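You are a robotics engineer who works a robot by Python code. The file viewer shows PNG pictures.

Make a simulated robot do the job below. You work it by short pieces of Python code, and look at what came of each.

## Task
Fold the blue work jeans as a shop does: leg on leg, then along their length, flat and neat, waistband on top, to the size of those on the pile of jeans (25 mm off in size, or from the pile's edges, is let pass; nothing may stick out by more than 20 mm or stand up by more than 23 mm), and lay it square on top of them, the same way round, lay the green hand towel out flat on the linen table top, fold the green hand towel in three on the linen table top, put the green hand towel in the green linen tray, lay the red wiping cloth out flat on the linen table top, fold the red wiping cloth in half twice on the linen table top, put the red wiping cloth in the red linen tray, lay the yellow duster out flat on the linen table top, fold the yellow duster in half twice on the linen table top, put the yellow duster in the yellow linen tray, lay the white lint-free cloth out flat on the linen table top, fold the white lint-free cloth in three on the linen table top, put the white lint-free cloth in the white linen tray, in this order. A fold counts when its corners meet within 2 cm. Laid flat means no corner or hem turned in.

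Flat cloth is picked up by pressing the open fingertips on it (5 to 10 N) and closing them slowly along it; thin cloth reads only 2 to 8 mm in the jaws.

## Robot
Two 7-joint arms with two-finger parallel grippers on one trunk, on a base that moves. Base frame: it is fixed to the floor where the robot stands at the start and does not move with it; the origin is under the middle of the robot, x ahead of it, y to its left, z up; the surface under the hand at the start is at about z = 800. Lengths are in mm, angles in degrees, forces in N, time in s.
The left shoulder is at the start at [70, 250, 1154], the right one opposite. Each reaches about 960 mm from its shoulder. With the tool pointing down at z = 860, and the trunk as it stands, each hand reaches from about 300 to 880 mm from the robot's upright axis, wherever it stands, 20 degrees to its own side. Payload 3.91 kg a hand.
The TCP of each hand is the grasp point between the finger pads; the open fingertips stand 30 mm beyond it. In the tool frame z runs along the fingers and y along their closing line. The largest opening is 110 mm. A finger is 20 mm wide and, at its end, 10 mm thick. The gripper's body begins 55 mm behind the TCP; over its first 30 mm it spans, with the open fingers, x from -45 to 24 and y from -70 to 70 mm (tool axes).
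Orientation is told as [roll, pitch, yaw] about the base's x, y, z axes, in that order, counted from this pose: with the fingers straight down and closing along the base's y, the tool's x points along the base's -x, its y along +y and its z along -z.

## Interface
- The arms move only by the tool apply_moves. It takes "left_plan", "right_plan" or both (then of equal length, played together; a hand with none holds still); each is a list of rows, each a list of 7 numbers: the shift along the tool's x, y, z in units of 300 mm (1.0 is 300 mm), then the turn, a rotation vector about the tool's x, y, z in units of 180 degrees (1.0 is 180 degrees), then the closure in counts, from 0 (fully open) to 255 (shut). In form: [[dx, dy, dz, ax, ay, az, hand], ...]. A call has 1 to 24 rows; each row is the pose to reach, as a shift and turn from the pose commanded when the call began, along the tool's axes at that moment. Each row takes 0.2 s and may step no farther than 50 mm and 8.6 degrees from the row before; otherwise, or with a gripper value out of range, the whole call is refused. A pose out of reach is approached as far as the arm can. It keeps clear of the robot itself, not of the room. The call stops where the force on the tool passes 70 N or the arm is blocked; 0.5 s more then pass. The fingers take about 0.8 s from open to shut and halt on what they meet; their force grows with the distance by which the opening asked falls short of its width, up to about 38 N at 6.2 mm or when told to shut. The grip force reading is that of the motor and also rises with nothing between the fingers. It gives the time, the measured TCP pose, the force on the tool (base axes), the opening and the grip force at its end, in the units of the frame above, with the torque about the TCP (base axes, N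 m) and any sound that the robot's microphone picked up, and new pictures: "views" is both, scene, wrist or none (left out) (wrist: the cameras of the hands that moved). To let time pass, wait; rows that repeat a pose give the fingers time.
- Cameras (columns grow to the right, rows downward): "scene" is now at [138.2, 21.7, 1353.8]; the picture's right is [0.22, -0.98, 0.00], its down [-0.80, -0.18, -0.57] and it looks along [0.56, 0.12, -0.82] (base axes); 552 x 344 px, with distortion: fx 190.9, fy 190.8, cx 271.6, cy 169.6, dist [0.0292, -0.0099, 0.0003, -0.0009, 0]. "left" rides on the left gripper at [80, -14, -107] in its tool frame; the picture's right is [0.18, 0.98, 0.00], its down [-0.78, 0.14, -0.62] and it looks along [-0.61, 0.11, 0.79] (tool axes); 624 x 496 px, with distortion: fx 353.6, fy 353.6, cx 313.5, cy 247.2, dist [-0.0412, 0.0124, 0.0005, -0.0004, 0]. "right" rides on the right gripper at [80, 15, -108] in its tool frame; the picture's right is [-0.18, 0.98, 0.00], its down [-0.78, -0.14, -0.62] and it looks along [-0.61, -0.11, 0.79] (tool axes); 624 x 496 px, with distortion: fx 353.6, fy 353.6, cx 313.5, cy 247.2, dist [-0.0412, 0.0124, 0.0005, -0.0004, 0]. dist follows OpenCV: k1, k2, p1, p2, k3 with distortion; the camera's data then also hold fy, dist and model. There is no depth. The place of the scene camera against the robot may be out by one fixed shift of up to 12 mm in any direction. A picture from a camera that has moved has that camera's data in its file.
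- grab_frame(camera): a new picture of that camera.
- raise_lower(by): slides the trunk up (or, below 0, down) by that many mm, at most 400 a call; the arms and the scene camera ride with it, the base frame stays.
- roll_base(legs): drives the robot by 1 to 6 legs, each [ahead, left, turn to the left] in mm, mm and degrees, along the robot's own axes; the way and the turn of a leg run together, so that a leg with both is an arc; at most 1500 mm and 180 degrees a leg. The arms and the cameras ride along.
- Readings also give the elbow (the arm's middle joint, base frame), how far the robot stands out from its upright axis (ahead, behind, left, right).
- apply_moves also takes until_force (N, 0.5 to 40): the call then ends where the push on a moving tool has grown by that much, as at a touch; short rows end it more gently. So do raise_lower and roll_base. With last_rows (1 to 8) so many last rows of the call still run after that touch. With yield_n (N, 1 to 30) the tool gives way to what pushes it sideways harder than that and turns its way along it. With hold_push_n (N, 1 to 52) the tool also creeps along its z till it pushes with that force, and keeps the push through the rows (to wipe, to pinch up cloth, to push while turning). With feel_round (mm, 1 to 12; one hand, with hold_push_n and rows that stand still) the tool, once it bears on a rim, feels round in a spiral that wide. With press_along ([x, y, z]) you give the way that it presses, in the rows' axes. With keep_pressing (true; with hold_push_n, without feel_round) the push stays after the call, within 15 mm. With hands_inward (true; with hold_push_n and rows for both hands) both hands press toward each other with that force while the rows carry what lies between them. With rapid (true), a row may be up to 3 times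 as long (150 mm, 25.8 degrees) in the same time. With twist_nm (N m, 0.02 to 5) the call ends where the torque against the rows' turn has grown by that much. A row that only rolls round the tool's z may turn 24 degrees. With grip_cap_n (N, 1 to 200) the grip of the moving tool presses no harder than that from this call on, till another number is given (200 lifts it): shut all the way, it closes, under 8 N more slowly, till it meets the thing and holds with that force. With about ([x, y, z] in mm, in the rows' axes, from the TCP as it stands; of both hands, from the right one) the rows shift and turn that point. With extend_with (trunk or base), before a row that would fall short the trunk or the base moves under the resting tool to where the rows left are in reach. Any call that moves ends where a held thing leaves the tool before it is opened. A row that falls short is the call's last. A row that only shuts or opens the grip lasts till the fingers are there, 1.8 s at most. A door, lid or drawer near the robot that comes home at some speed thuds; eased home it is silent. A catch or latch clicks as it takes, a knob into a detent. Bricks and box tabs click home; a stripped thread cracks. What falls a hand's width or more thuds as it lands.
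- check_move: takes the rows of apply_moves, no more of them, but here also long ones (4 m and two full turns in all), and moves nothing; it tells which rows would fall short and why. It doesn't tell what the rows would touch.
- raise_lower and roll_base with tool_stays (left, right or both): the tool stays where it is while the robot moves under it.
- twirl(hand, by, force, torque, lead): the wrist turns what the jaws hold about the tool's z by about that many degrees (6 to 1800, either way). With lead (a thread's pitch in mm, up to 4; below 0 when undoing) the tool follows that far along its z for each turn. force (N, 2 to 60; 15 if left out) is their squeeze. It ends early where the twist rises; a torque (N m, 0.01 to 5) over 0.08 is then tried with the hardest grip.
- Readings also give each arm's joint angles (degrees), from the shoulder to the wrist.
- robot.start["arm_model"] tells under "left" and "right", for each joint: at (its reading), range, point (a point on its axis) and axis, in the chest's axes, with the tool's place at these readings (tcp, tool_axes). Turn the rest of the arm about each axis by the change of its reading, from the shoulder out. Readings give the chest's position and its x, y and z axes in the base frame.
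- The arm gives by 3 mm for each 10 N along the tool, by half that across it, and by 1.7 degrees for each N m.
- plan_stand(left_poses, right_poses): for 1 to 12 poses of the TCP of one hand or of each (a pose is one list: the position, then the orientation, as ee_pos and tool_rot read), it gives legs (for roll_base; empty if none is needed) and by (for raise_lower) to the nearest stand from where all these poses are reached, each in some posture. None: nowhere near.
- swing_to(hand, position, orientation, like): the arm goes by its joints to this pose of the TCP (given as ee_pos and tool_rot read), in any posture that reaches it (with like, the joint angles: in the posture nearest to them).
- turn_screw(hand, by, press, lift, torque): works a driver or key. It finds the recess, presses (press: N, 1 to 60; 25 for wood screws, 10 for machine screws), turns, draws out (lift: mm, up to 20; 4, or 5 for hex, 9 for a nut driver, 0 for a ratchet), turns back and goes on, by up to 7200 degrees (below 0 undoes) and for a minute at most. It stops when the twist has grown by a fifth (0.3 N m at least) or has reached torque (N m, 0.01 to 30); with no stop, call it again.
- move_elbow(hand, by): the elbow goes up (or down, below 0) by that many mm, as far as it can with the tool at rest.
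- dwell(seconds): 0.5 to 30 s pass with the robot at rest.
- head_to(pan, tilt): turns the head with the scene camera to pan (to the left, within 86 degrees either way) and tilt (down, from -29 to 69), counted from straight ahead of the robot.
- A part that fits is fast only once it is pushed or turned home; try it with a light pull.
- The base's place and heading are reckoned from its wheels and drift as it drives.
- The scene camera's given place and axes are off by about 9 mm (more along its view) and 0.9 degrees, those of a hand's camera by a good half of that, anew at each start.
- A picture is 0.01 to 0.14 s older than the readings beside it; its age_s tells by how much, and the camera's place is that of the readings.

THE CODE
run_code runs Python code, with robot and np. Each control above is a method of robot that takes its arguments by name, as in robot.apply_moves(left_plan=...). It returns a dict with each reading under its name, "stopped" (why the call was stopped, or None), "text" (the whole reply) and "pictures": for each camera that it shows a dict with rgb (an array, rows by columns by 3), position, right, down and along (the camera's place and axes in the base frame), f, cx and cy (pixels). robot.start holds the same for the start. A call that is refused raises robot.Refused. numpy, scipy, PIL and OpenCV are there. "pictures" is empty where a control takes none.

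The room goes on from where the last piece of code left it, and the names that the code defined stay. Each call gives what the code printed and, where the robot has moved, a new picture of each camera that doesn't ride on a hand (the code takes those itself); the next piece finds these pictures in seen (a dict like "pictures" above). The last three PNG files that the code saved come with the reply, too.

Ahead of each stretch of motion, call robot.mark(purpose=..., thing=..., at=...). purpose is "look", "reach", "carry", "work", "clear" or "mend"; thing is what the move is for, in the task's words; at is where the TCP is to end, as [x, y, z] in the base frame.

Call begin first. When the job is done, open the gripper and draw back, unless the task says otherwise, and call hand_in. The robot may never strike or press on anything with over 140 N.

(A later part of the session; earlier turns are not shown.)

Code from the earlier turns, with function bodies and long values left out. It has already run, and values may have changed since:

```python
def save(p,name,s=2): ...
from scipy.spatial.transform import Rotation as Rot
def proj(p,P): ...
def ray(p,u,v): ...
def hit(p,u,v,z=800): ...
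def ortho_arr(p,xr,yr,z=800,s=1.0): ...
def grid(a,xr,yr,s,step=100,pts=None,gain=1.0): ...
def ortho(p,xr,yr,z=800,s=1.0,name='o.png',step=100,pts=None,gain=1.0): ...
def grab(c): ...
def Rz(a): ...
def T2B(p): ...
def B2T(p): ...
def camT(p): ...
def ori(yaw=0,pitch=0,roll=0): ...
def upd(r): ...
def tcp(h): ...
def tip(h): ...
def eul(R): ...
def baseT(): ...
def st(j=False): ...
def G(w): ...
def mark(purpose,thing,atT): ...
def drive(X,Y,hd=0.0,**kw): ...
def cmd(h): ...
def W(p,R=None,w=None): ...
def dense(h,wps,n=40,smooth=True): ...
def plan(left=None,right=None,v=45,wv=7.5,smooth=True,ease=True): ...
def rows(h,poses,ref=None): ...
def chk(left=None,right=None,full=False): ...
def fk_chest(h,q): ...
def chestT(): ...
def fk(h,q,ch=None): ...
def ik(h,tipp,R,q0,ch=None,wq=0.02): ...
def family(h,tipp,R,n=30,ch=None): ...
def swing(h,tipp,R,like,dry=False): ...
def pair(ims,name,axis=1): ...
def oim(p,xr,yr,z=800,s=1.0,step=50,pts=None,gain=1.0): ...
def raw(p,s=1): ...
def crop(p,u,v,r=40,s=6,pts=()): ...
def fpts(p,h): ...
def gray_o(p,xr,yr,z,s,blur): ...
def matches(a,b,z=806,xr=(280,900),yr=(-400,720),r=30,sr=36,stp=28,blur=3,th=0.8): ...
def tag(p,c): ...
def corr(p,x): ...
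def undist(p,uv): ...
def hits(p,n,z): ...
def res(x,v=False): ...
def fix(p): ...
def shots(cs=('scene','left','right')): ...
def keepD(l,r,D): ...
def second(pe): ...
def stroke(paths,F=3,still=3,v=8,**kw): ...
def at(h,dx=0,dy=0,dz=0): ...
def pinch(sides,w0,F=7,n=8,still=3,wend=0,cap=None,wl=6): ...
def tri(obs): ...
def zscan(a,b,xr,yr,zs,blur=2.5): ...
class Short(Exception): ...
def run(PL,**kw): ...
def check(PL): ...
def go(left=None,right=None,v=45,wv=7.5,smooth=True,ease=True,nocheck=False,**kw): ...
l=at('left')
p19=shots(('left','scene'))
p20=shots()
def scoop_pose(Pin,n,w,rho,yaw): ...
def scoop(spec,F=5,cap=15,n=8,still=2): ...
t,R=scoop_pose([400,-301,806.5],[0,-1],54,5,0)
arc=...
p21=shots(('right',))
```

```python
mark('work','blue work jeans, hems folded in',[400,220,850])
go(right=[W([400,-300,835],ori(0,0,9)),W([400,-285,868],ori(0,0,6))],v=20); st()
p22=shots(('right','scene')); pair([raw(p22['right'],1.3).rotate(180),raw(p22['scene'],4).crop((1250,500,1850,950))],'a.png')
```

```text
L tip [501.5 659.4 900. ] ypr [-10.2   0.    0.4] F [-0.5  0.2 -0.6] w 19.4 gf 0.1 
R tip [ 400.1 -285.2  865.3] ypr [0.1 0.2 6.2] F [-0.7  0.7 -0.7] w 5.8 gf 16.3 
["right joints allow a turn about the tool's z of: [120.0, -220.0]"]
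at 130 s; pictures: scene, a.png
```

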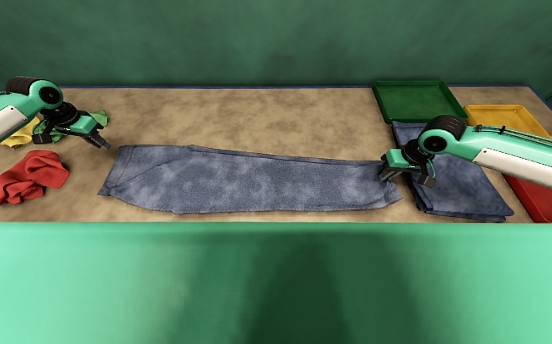

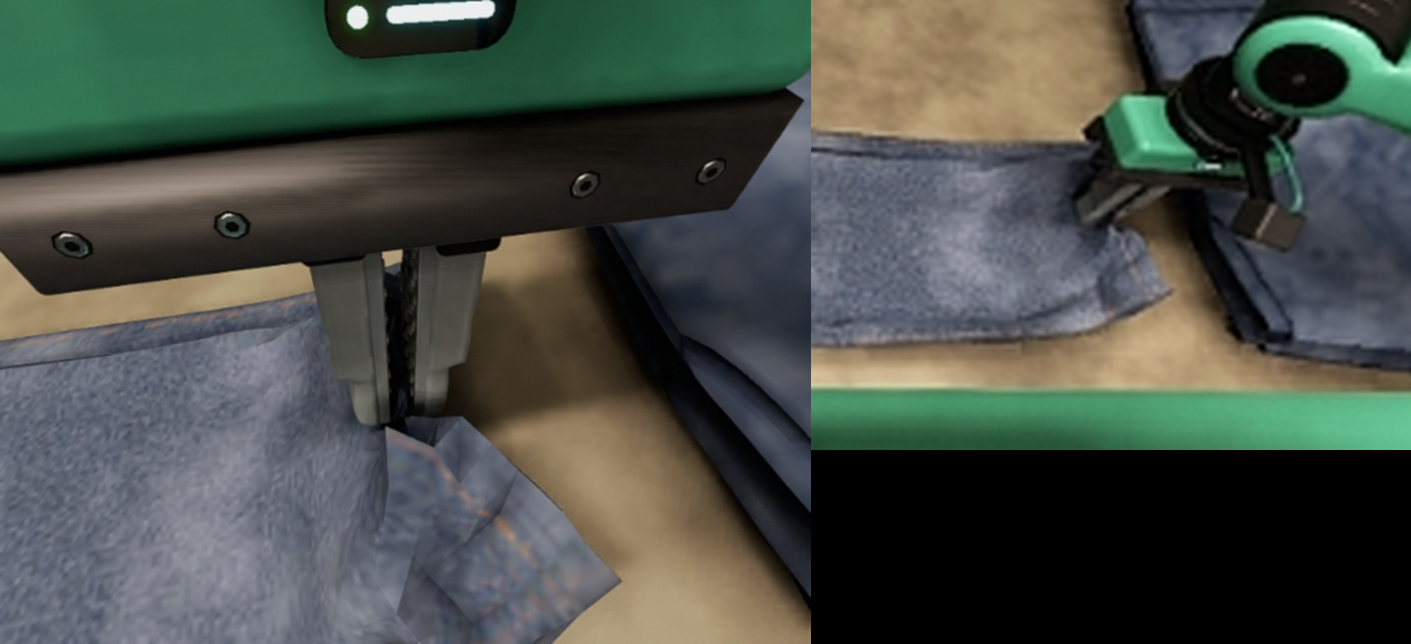

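```python
go(right=[W([400,-225,945],ori(0,0,0)),W([400,-60,1000],ori(0,0,-10)),W([400,60,975],ori(0,0,-17))],v=35); st()
p22=shots(('right','scene')); pair([raw(p22['right'],1.3).rotate(180),raw(p22['scene'],3).crop((500,250,1300,750))],'a.png')
```

```text
L tip [501.5 659.5 899.8] ypr [-10.2   0.    0.4] F [-0.  -0.2  0. ] w 19.4 gf 0.0 
R tip [398.5  60.4 975.2] ypr [  0.1  -0.3 -17.2] F [-0.2  0.  -1.7] w 5.8 gf 16.2 
["right joints allow a turn about the tool's z of: [70.0, -270.0]"]
at 134 s; pictures: scene, a.png
```

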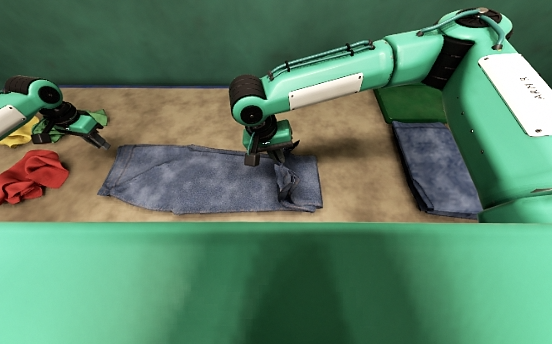

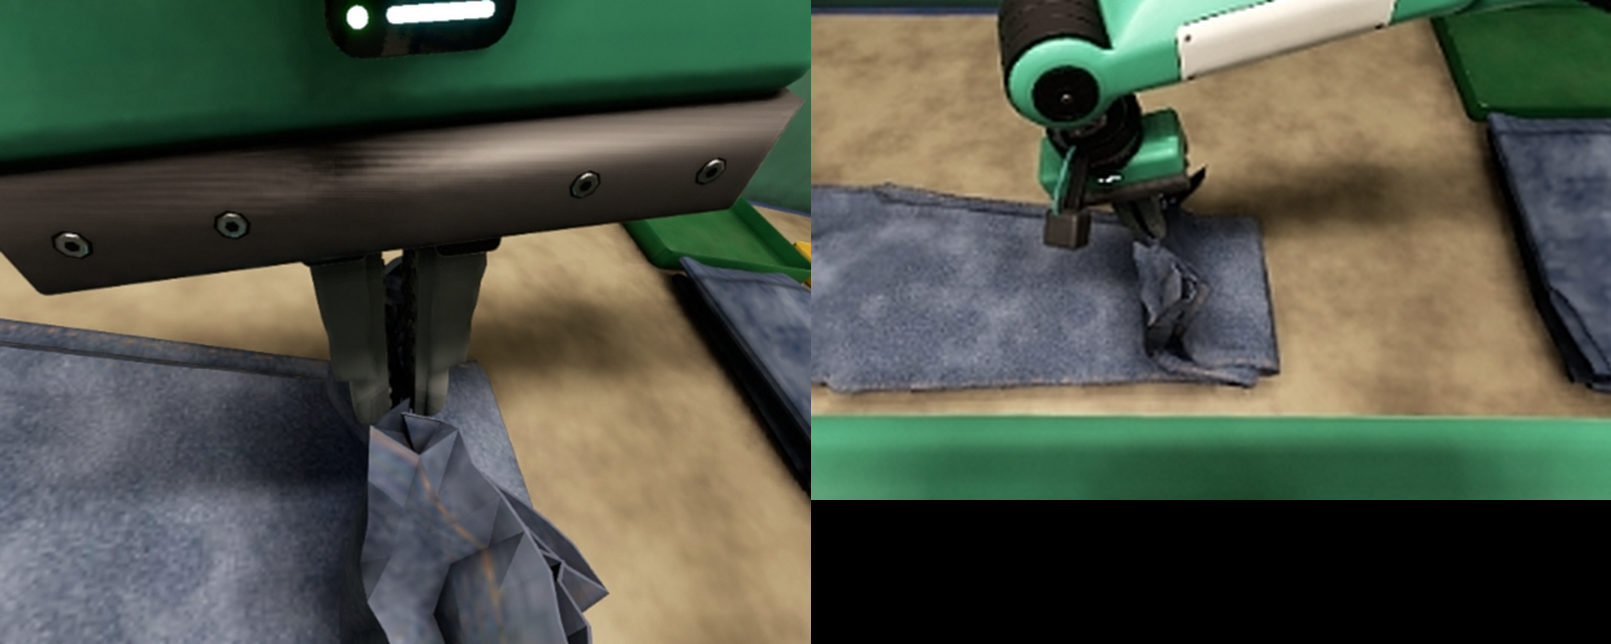

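```python
go(right=[W([400,140,925],ori(0,0,-21)),W([400,200,865],ori(0,0,-27)),W([400,218,828],ori(0,0,-30))],v=28); st(True)
p23=shots(('right','scene')); raw(p23['right'],1.3).rotate(180).save('a.png'); ortho(p23['scene'],(230,650),(-200,750),812,1.5,'b.png')
```

```text
L tip [501.6 659.8 899.6] ypr [-10.2   0.    0.4] F [0.1 1.1 0.6] w 19.4 gf 0.1 [ 44  77 -53  91  80 -82   1]
R tip [398.7 218.3 827.2] ypr [  0.    0.2 -29.9] F [-0.8 -1.4 -0.5] w 5.9 gf 16.8 [  76  -20 -112   71   85 -100   95]
["right joints allow a turn about the tool's z of: [80.0, -260.0]"]
at 138 s; pictures: scene, a.png, b.png
```

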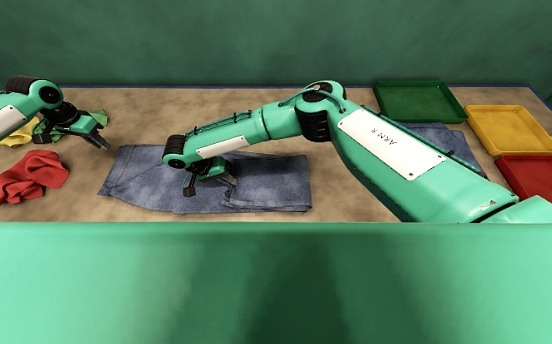

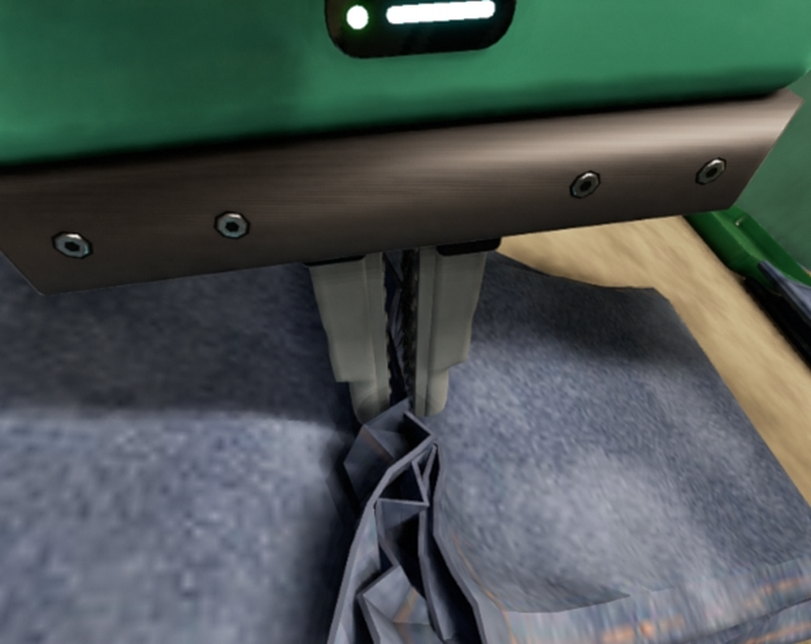

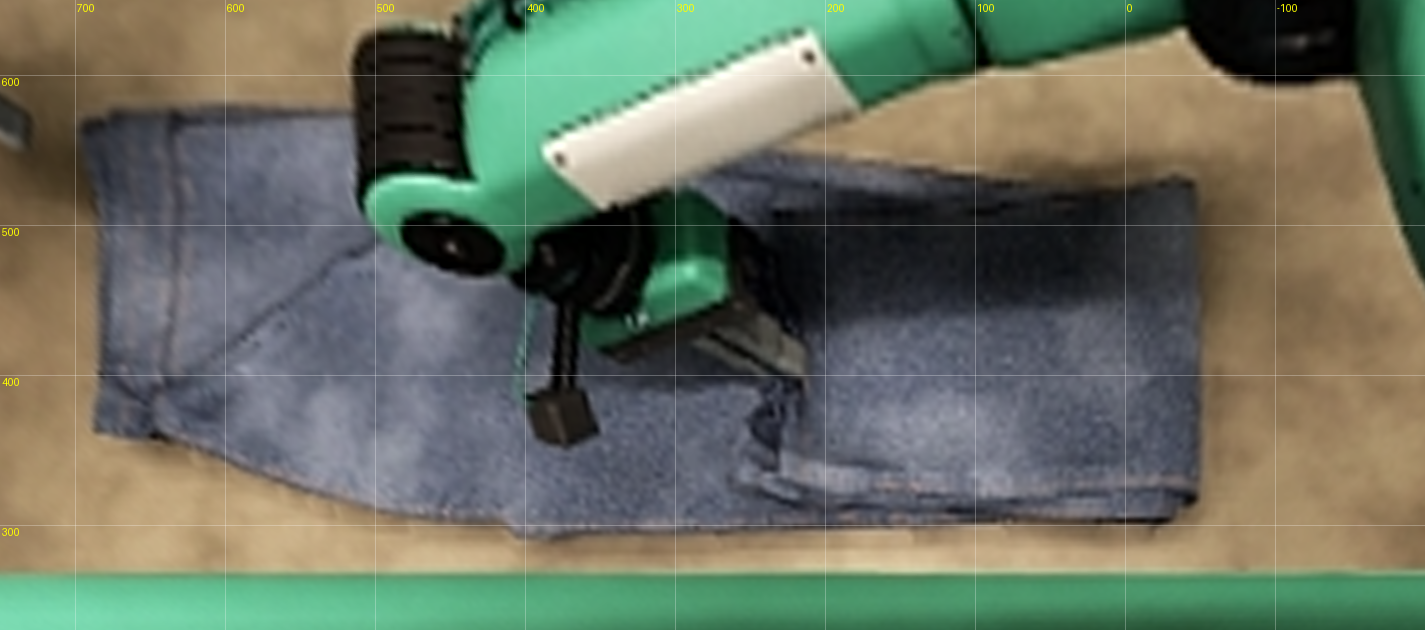

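```python
mark('clear','blue work jeans, hems',[400,170,910])
r_=at('right')
go(right=[W(r_+[0,5,-2],None,20),W(r_+[0,12,2],None,40)],v=12,ease=False)
go(right=[W(r_+[0,22,30],ori(0,0,-22)),W([400,175,885],ori(0,0,0),30)]); st()
p24=shots(('right','scene')); raw(p24['right'],1.3).rotate(180).save('a.png'); ortho(p24['scene'],(230,650),(-200,750),812,1.5,'b.png')
```

```text
L tip [500.9 659.3 899.7] ypr [-10.2   0.    0.4] F [ 0.9 -0.1  0.2] w 19.4 gf 0.1 
R tip [401.3 171.3 885.6] ypr [ 0.2 -0.1  0. ] F [-0.5 -0.3 -0.2] w 31.2 gf 0.0 
["right joints allow a turn about the tool's z of: [90.0, -270.0]"]
at 141 s; pictures: scene, a.png, b.png
```

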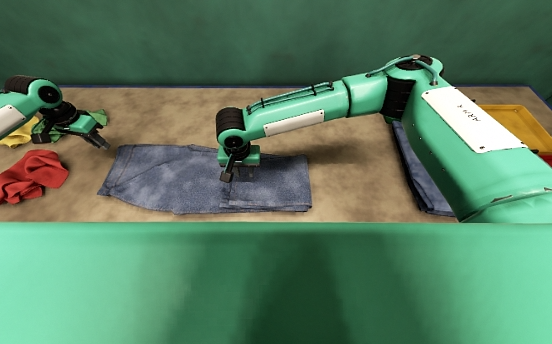

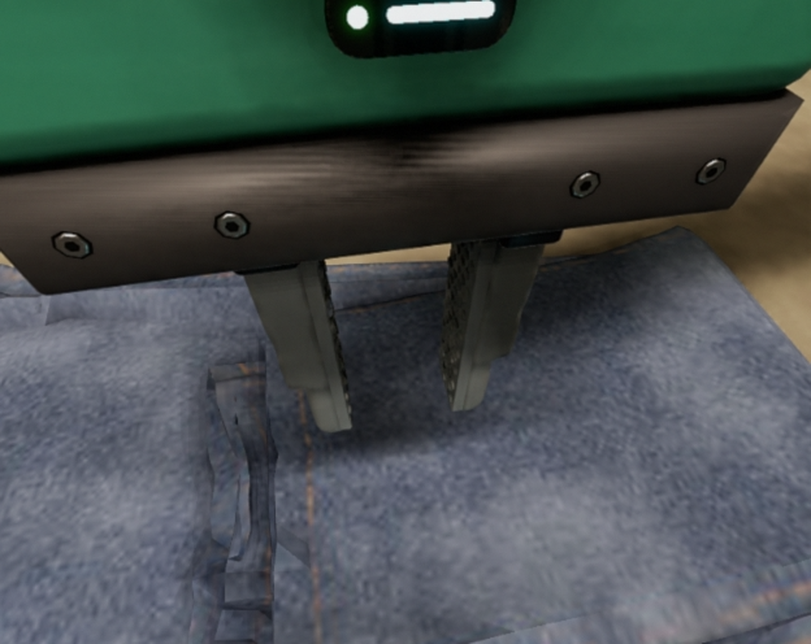

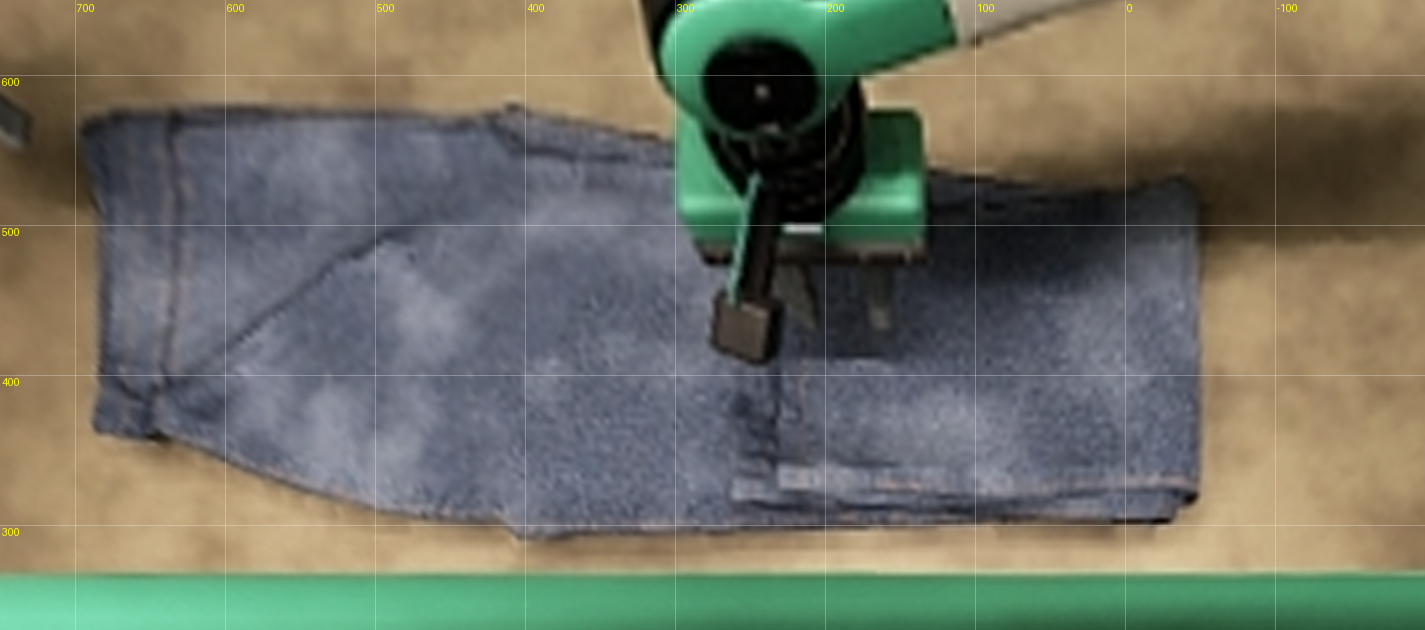

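```python
mark('work','blue work jeans, hems smoothed',[410,190,845])
go(right=[W([410,170,835],None,20),W([410,170,822])],v=25)
r=go(right=[W([410,170,808])],v=4,ease=False,until_force=1.5); st()
stroke({'right':[W(at('right',0,20))]},F=2.5,still=2,v=5); st()
go(right=[W(at('right',0,0,20)),W([410,120,890])],v=30)
p24=shots(('right','scene')); oim(p24['right'],(340,560),(-80,300),816,2.5).save('a.png'); ortho(p24['scene'],(230,650),(-200,750),812,1.5,'b.png')
```

```text
STOP stopped in row 4 (right hand): the force on the tool changed by as much as was asked; the commanded pose now lies on the row's line, as far along as the tool got
L tip [500.9 659.3 899.5] ypr [-10.2   0.    0.4] F [-0.1 -0.3  0.5] w 19.4 gf 0.1 
R tip [408.8 172.8 814.1] ypr [ 0.1  0.2 -0.3] F [0.3 0.4 1.7] w 20.1 gf 0.0 
STOPPED stopped in row 4 (right hand): the force on the tool changed by as much as was asked; the commanded pose now lies on the row's line, as far along as the tool got
["right joints allow a turn about the tool's z of: [110.0, -270.0]", "stopped in row 4 (right hand): the force on the tool changed by as much as was asked; the commanded pose now lies on the row's line, as far along as the tool got"]
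L tip [500.8 659.3 899.8] ypr [-10.2   0.    0.4] F [ 0.1 -0.6  0.3] w 19.4 gf 0.1 
R tip [408.6 191.2 814. ] ypr [ 0.1  0.1 -0.5] F [ 0.6 -2.4  1.6] w 20.1 gf 0.0 
["right joints allow a turn about the tool's z of: [110.0, -270.0]"]
at 147 s; pictures: scene, a.png, b.png
```

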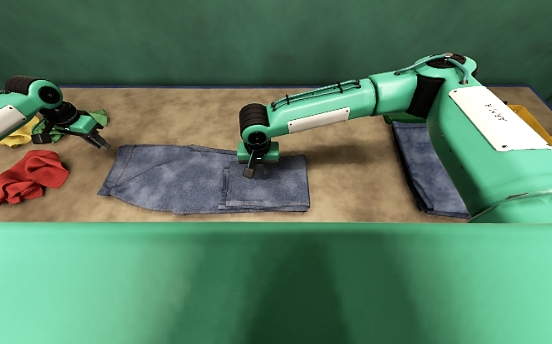

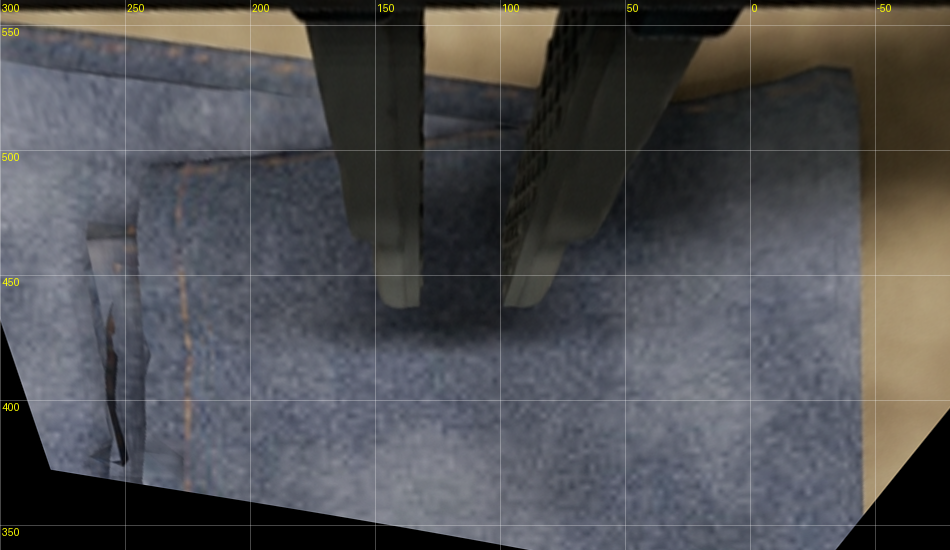

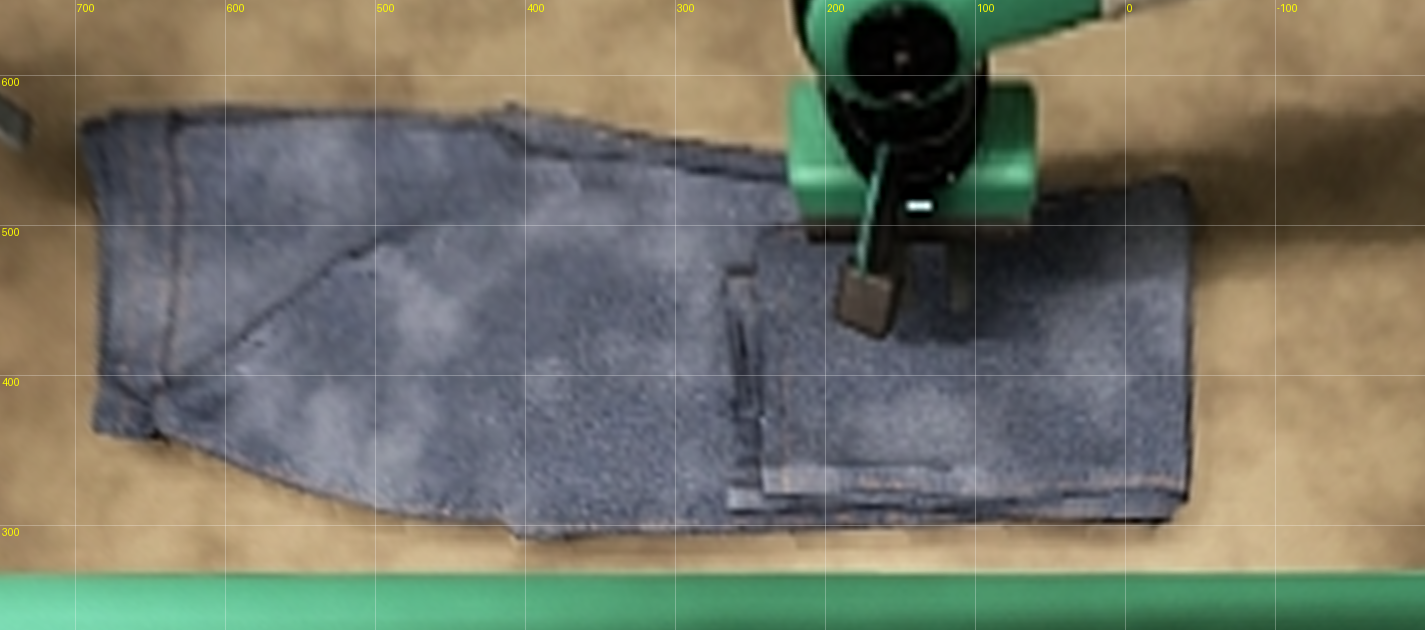

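```python
t,R=scoop_pose([458,640,810],[0,1],60,7.5,0); print(t,eul(R))
arcw=[W([458,636,860],ori(0,0,-10)),W([458,560,965],ori(0,0,0)),W([458,340,1040],ori(0,0,12)),W([458,130,965],ori(0,0,22)),W([458,35,880],ori(0,0,28)),W([458,12,838],ori(0,0,30))]
mark('reach','blue work jeans, waistband',[458,670,835])
go(left=[W([470,668,870],R,60),W(t+[0,0,35],R,60)],right=[W([400,-100,950],ori(-20),60),W([390,-380,1010],ori(-45),100)]); st(True)
chk(left=[W(t,R,60)]+arcw)
p25=shots(); oim(p25['left'],(380,600),(560,760),810,3).save('a.png'); oim(p25['right'],(250,720),(-760,-330),850,1.8,gain=1.5).save('b.png')
```

```text
[458.         669.74334584 806.08421423] [ 0.   0.  -7.5]
L tip [458.  669.5 841. ] ypr [-0.2 -0.1 -7.6] F [ 0.3 -0.2  1.2] w 59.6 gf 0.0 [ 35  80 -55  88  90 -70   3]
R tip [ 390.1 -380.9 1011. ] ypr [-44.9   0.   -0.1] F [-0.2  0.9  0.4] w 100.1 gf 0.0 [ 91  90 -93 125  88 -88  80]
["left joints allow a turn about the tool's z of: [170.0, -160.0]", "right joints allow a turn about the tool's z of: [90.0, -250.0]"]
21 rows; every row is in reach
at 150 s; pictures: scene, a.png, b.png
```

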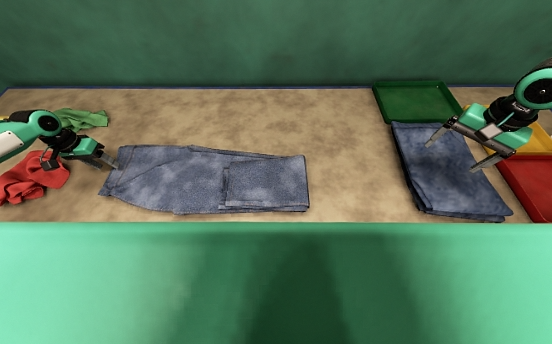

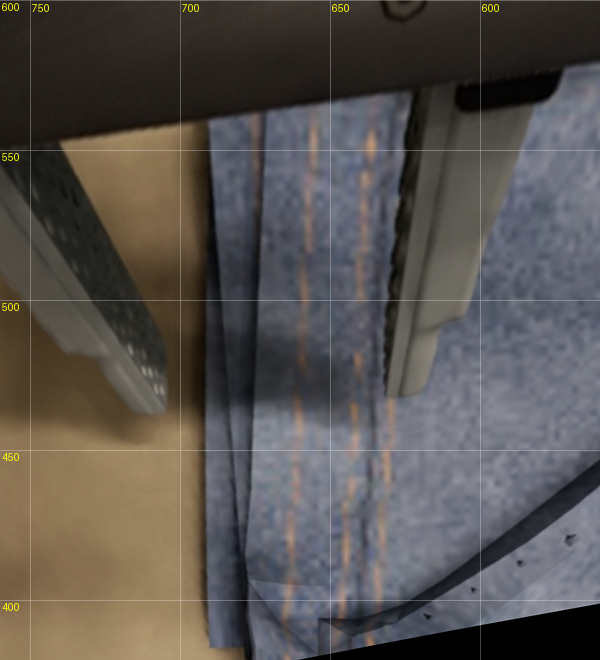

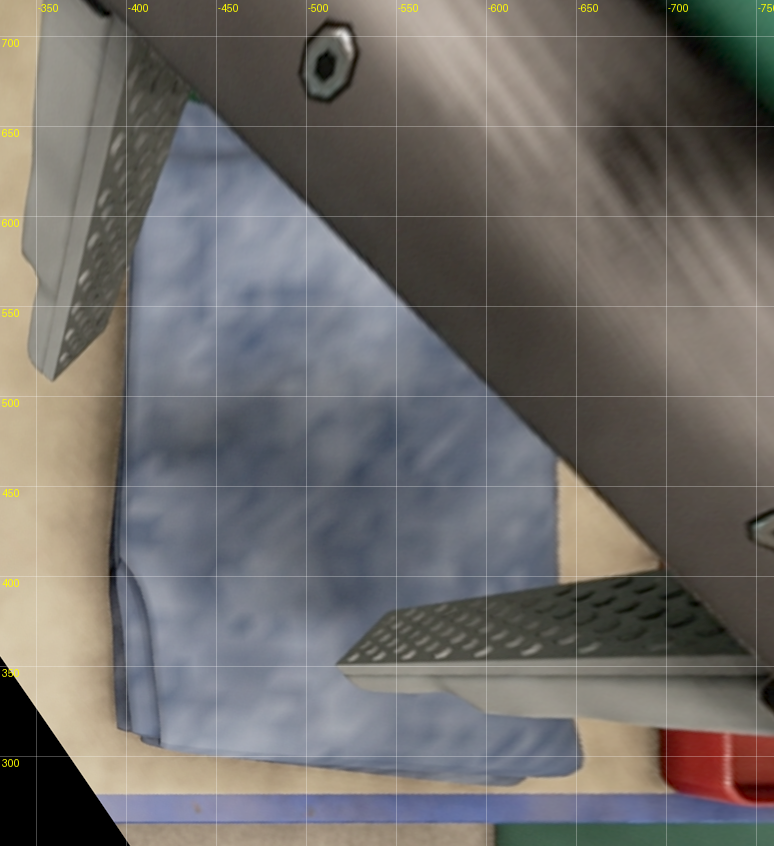

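```python
go(left=[W(t,R,60)],v=20); st()
scoop({'left':([0,1],60,7.5,14,0,14)},F=6,cap=25); st()
mark('work','blue work jeans, waist folded over',[458,12,865])
go(left=[W([458,644,835],ori(0,0,-13)),W([458,625,880],ori(0,0,-9))],v=22); st()
p26=shots(('left','scene')); pair([raw(p26['left'],1.3).rotate(180),raw(p26['scene'],4).crop((200,450,900,950))],'a.png')
```

```text
L tip [457.8 669.5 806.1] ypr [ 0.4  0.  -7.7] F [-0.2 -0.4  0.4] w 59.6 gf 0.2 
R tip [ 389.6 -380.3 1010.1] ypr [-44.9   0.1  -0. ] F [ 0.4  0.5 -0.3] w 100.1 gf 0.0 
["left joints allow a turn about the tool's z of: [170.0, -170.0]"]
L tip [459.3 644.5 809.7] ypr [ -0.3   0.  -14.2] F [-0.6  0.9  7.8] w 10.8 gf 20.4 
R tip [ 389.3 -381.7 1009.1] ypr [-44.9   0.1  -0. ] F [-0.5  0.1  0.1] w 100.1 gf 0.0 
["left joints allow a turn about the tool's z of: [170.0, -170.0]"]
L tip [458.1 625.2 878. ] ypr [ 0.3  0.  -8.5] F [-0.6 -1.4 -0.8] w 8.3 gf 21.4 
R tip [ 388.3 -381.  1010.3] ypr [-44.9   0.1  -0. ] F [-0.6  0.3 -0.1] w 100.1 gf 0.2 
["left joints allow a turn about the tool's z of: [180.0, -160.0]"]
at 156 s; pictures: scene, a.png
```

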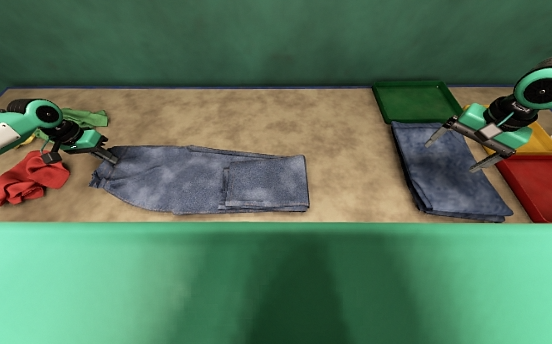

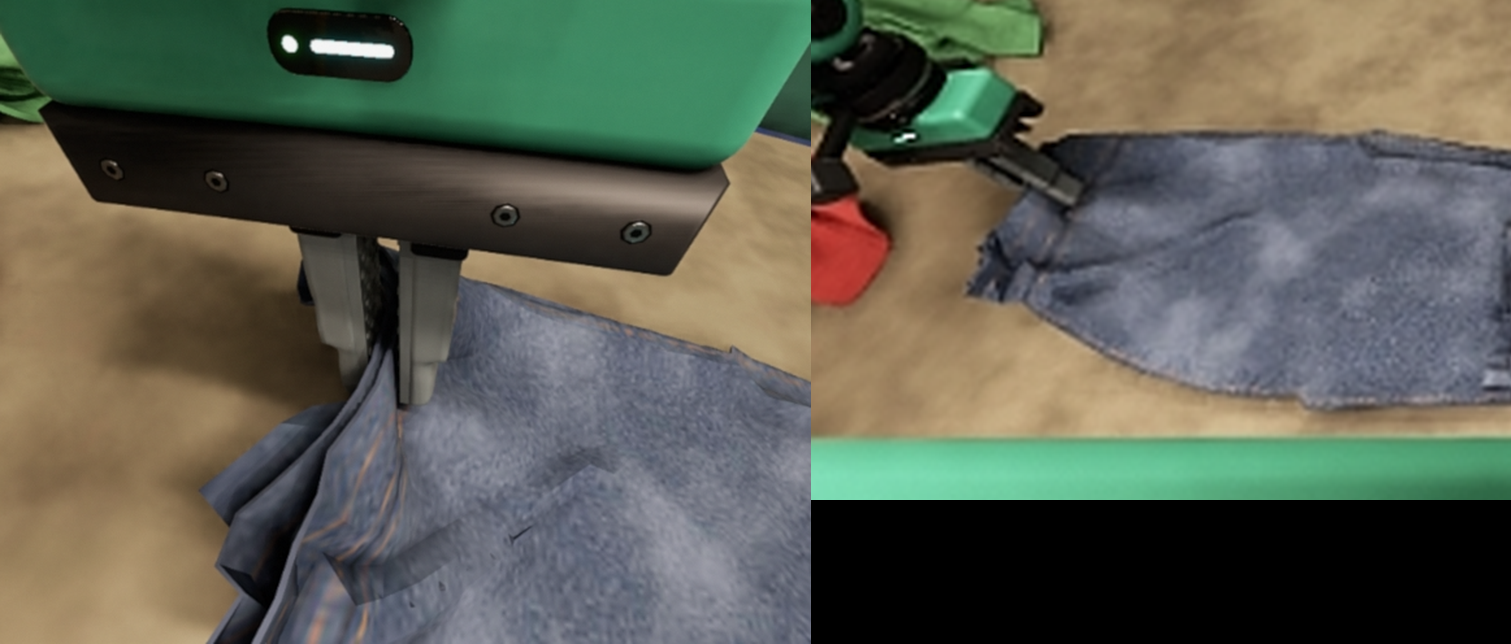

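```python
go(left=[W([458,555,970],ori(0,0,0)),W([458,400,1035],ori(0,0,9))],v=32); st()
p27=shots(('left','scene')); pair([raw(p27['left'],1.3).rotate(180),raw(p27['scene'],4).crop((300,350,1300,950))],'a.png')
```

```text
L tip [ 456.5  401.2 1036.6] ypr [-0.2 -0.   9.1] F [ 0.2  0.5 -2. ] w 8.3 gf 21.5 
R tip [ 389.6 -382.6 1010. ] ypr [-44.9   0.1  -0. ] F [ 0.6 -0.3  0. ] w 100.1 gf 0.0 
["left joints allow a turn about the tool's z of: [230.0, -110.0]"]
at 159 s; pictures: scene, a.png
```

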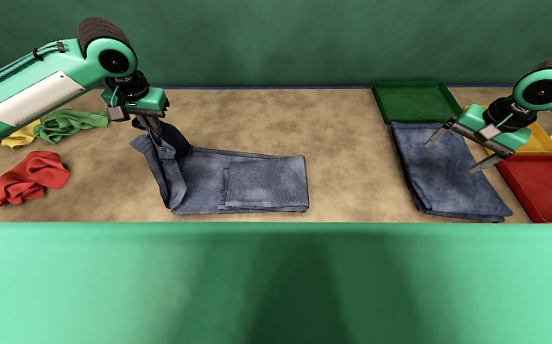

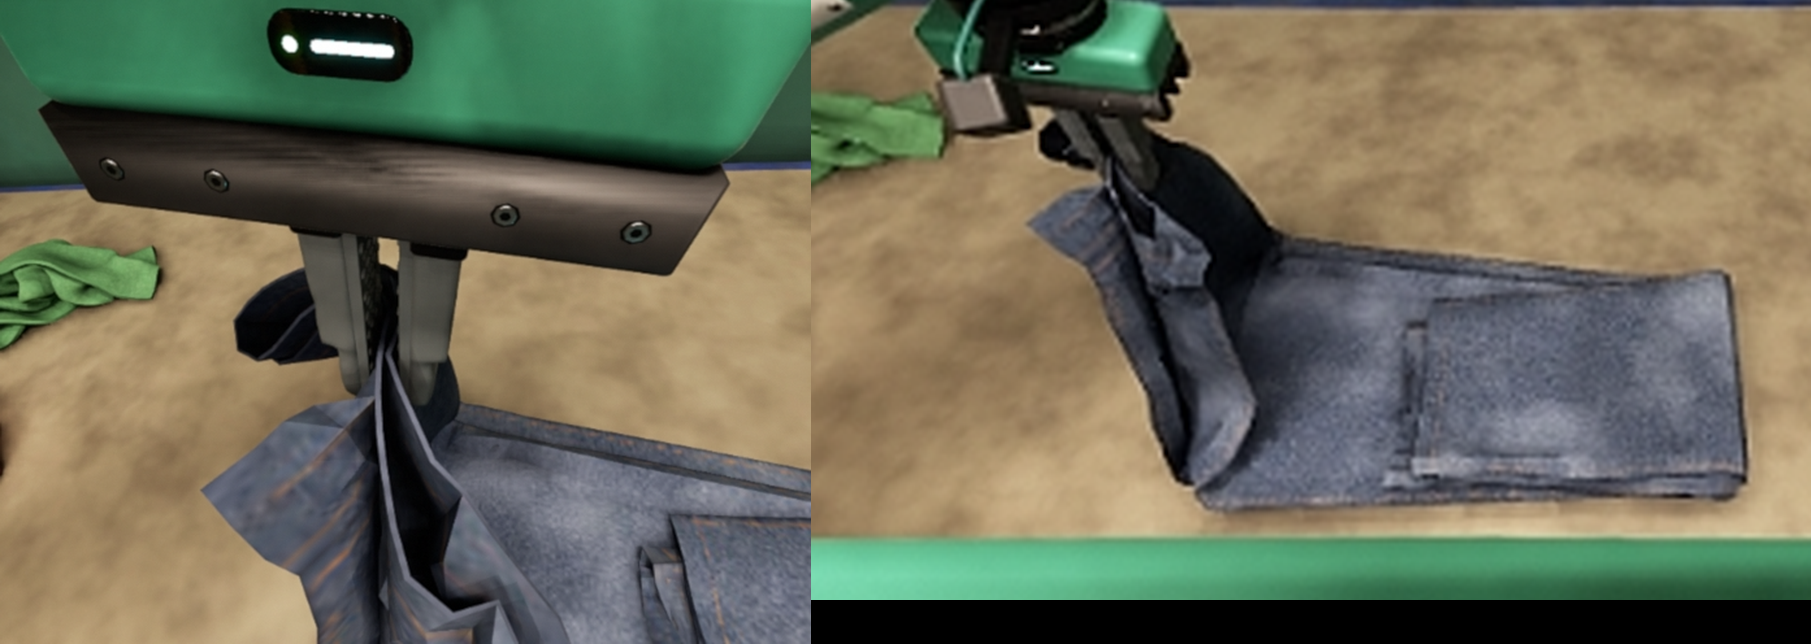

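```python
go(left=[W([445,280,1035],ori(0,0,15)),W([425,140,975],ori(0,0,22)),W([415,65,915],ori(0,0,27))],v=30); st()
p28=shots(('left','scene')); pair([raw(p28['left'],1.3).rotate(180),raw(p28['scene'],4).crop((600,400,1500,950))],'a.png')
```

```text
L tip [413.9  62.8 913. ] ypr [ 0.1  0.  26.7] F [-0.4  0.7 -1.2] w 8.2 gf 20.6 
R tip [ 389.5 -382.7 1009.7] ypr [-44.9   0.1  -0. ] F [0.  1.2 0.4] w 100.1 gf 0.1 
["left joints allow a turn about the tool's z of: [270.0, -70.0]"]
at 165 s; pictures: scene, a.png
```

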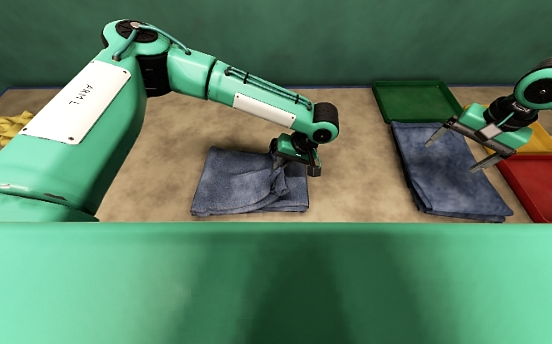

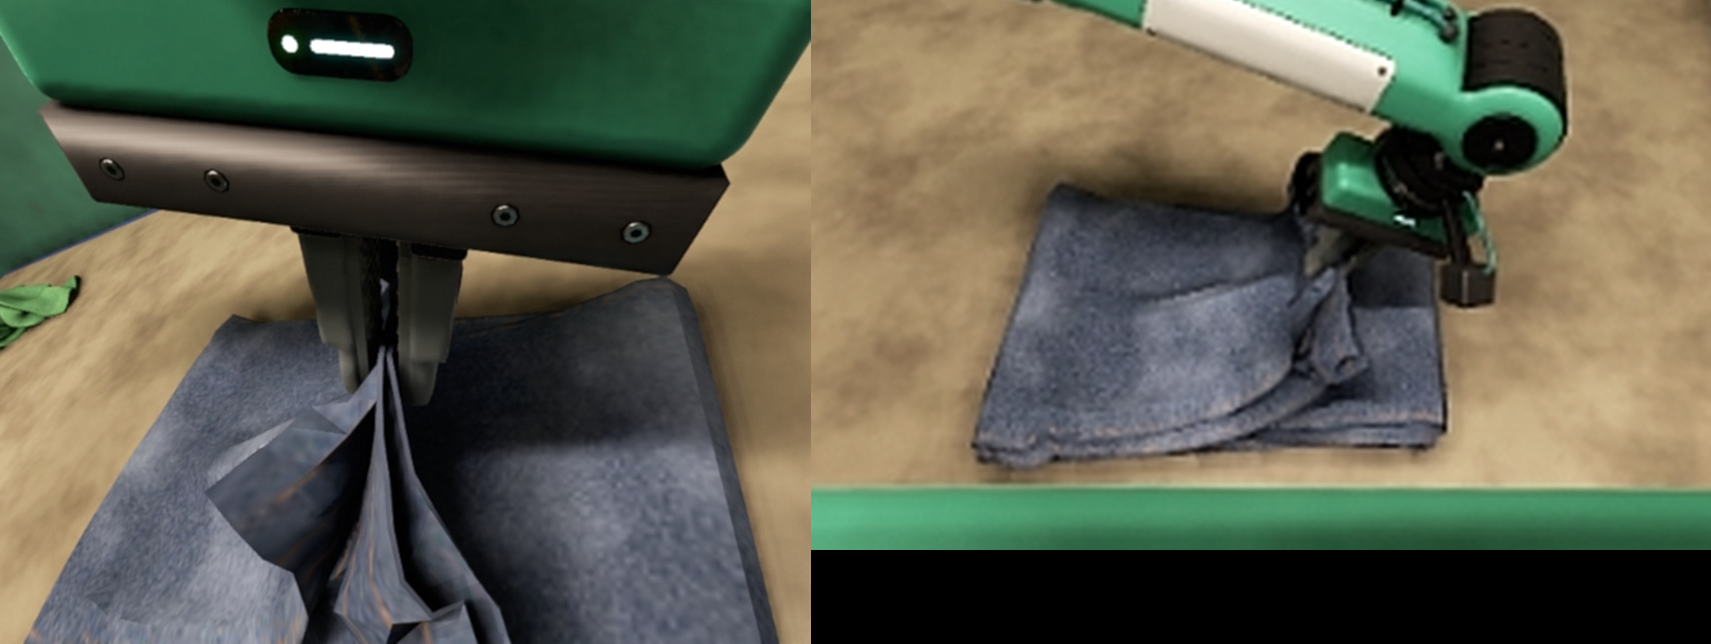

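```python
go(left=[W([435,35,875],ori(0,0,30)),W([458,16,842],ori(0,0,35))],v=18); st()
p29=shots(('left','scene')); raw(p29['left'],1.3).rotate(180).save('a.png'); ortho(p29['scene'],(250,650),(-150,400),820,2.2,'b.png',step=50,gain=1.3)
```

```text
L tip [460.3  17.2 842.5] ypr [-0.1  0.  34.9] F [-1.   1.6 -0.8] w 7.9 gf 20.7 
R tip [ 388.9 -382.2 1010.8] ypr [-44.9   0.1  -0. ] F [0.2 0.2 0.9] w 100.1 gf 0.1 
["left joints allow a turn about the tool's z of: [260.0, -80.0]"]
at 167 s; pictures: scene, a.png, b.png
```

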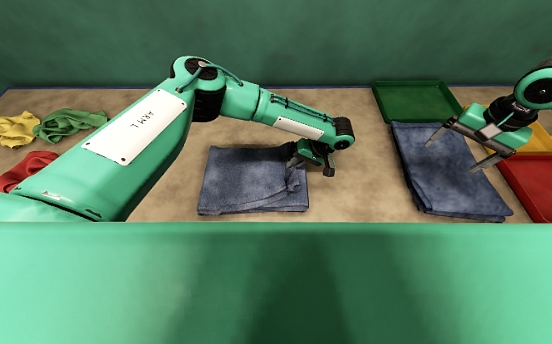

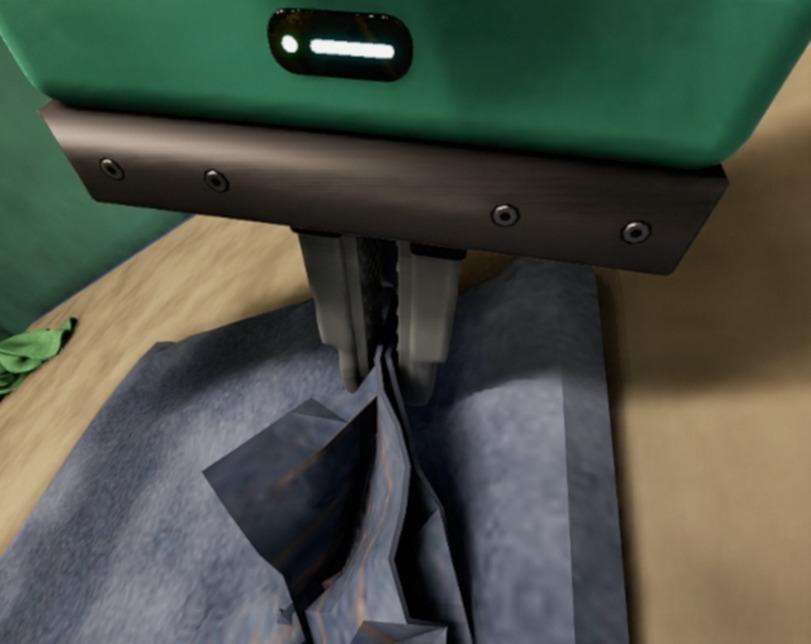

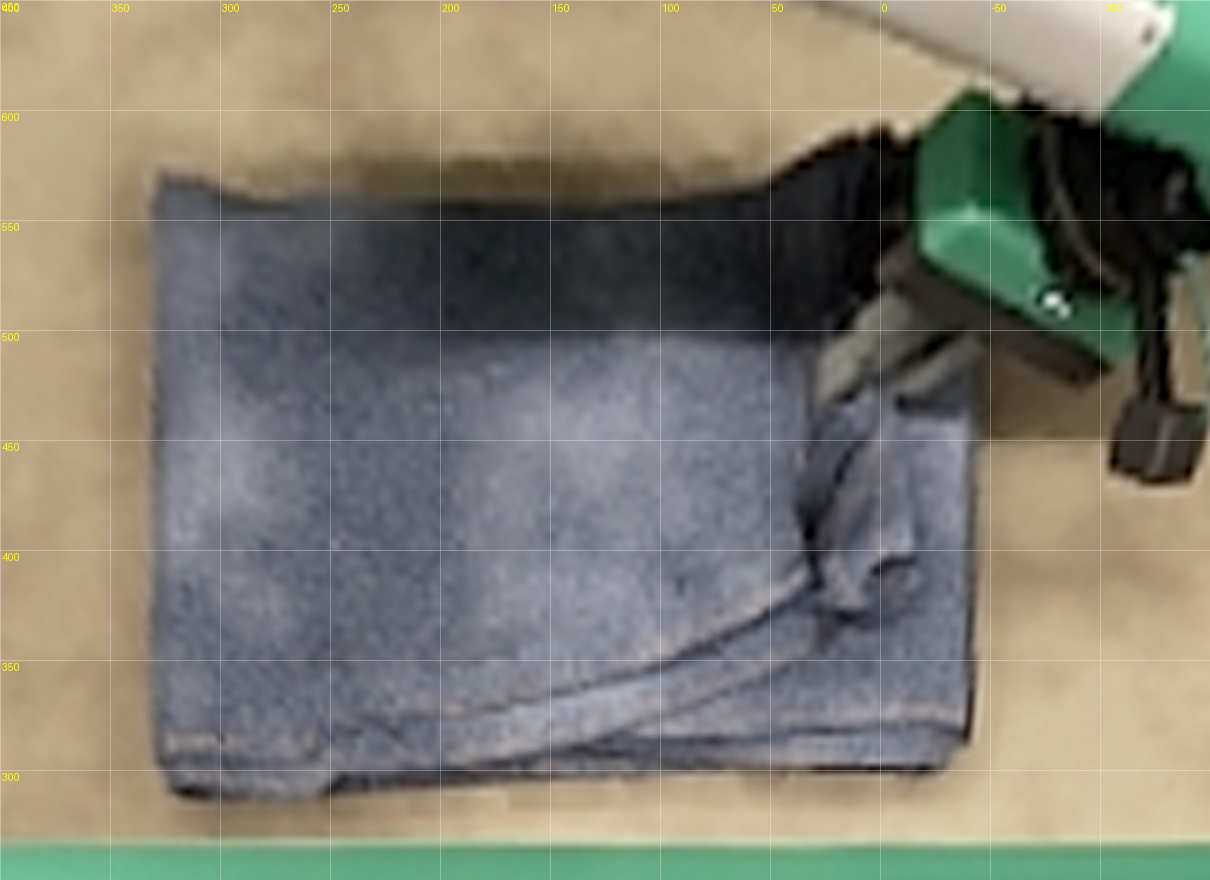

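```python
go(left=[W([459,-1,840],ori(0,0,38))],v=10,ease=False)
mark('clear','blue work jeans, waistband',[458,120,930])
l=at('left')
go(left=[W(l+[0,-5,-1],None,22),W(l+[0,-13,3],None,44)],v=12,ease=False)
go(left=[W(l+[0,-30,35],ori(0,0,30)),W([440,20,940],ori(0,0,5)),W([420,120,950],ori(0,0,0),80)]); st()
p30=shots(('left','scene')); raw(p30['left'],1.3).rotate(180).save('a.png'); oim(p30['left'],(330,650),(-100,380),825,2.2,gain=1.2).save('b.png')
```

```text
L tip [420.2 119.3 949. ] ypr [-0.1 -0.3 -0.3] F [0.4 0.1 0.2] w 80.0 gf 0.2 
R tip [ 389.1 -382.7 1010.6] ypr [-44.9   0.1  -0. ] F [ 0.1  0.3 -0.1] w 100.1 gf 0.1 
["left joints allow a turn about the tool's z of: [260.0, -80.0]"]
at 172 s; pictures: scene, a.png, b.png
```

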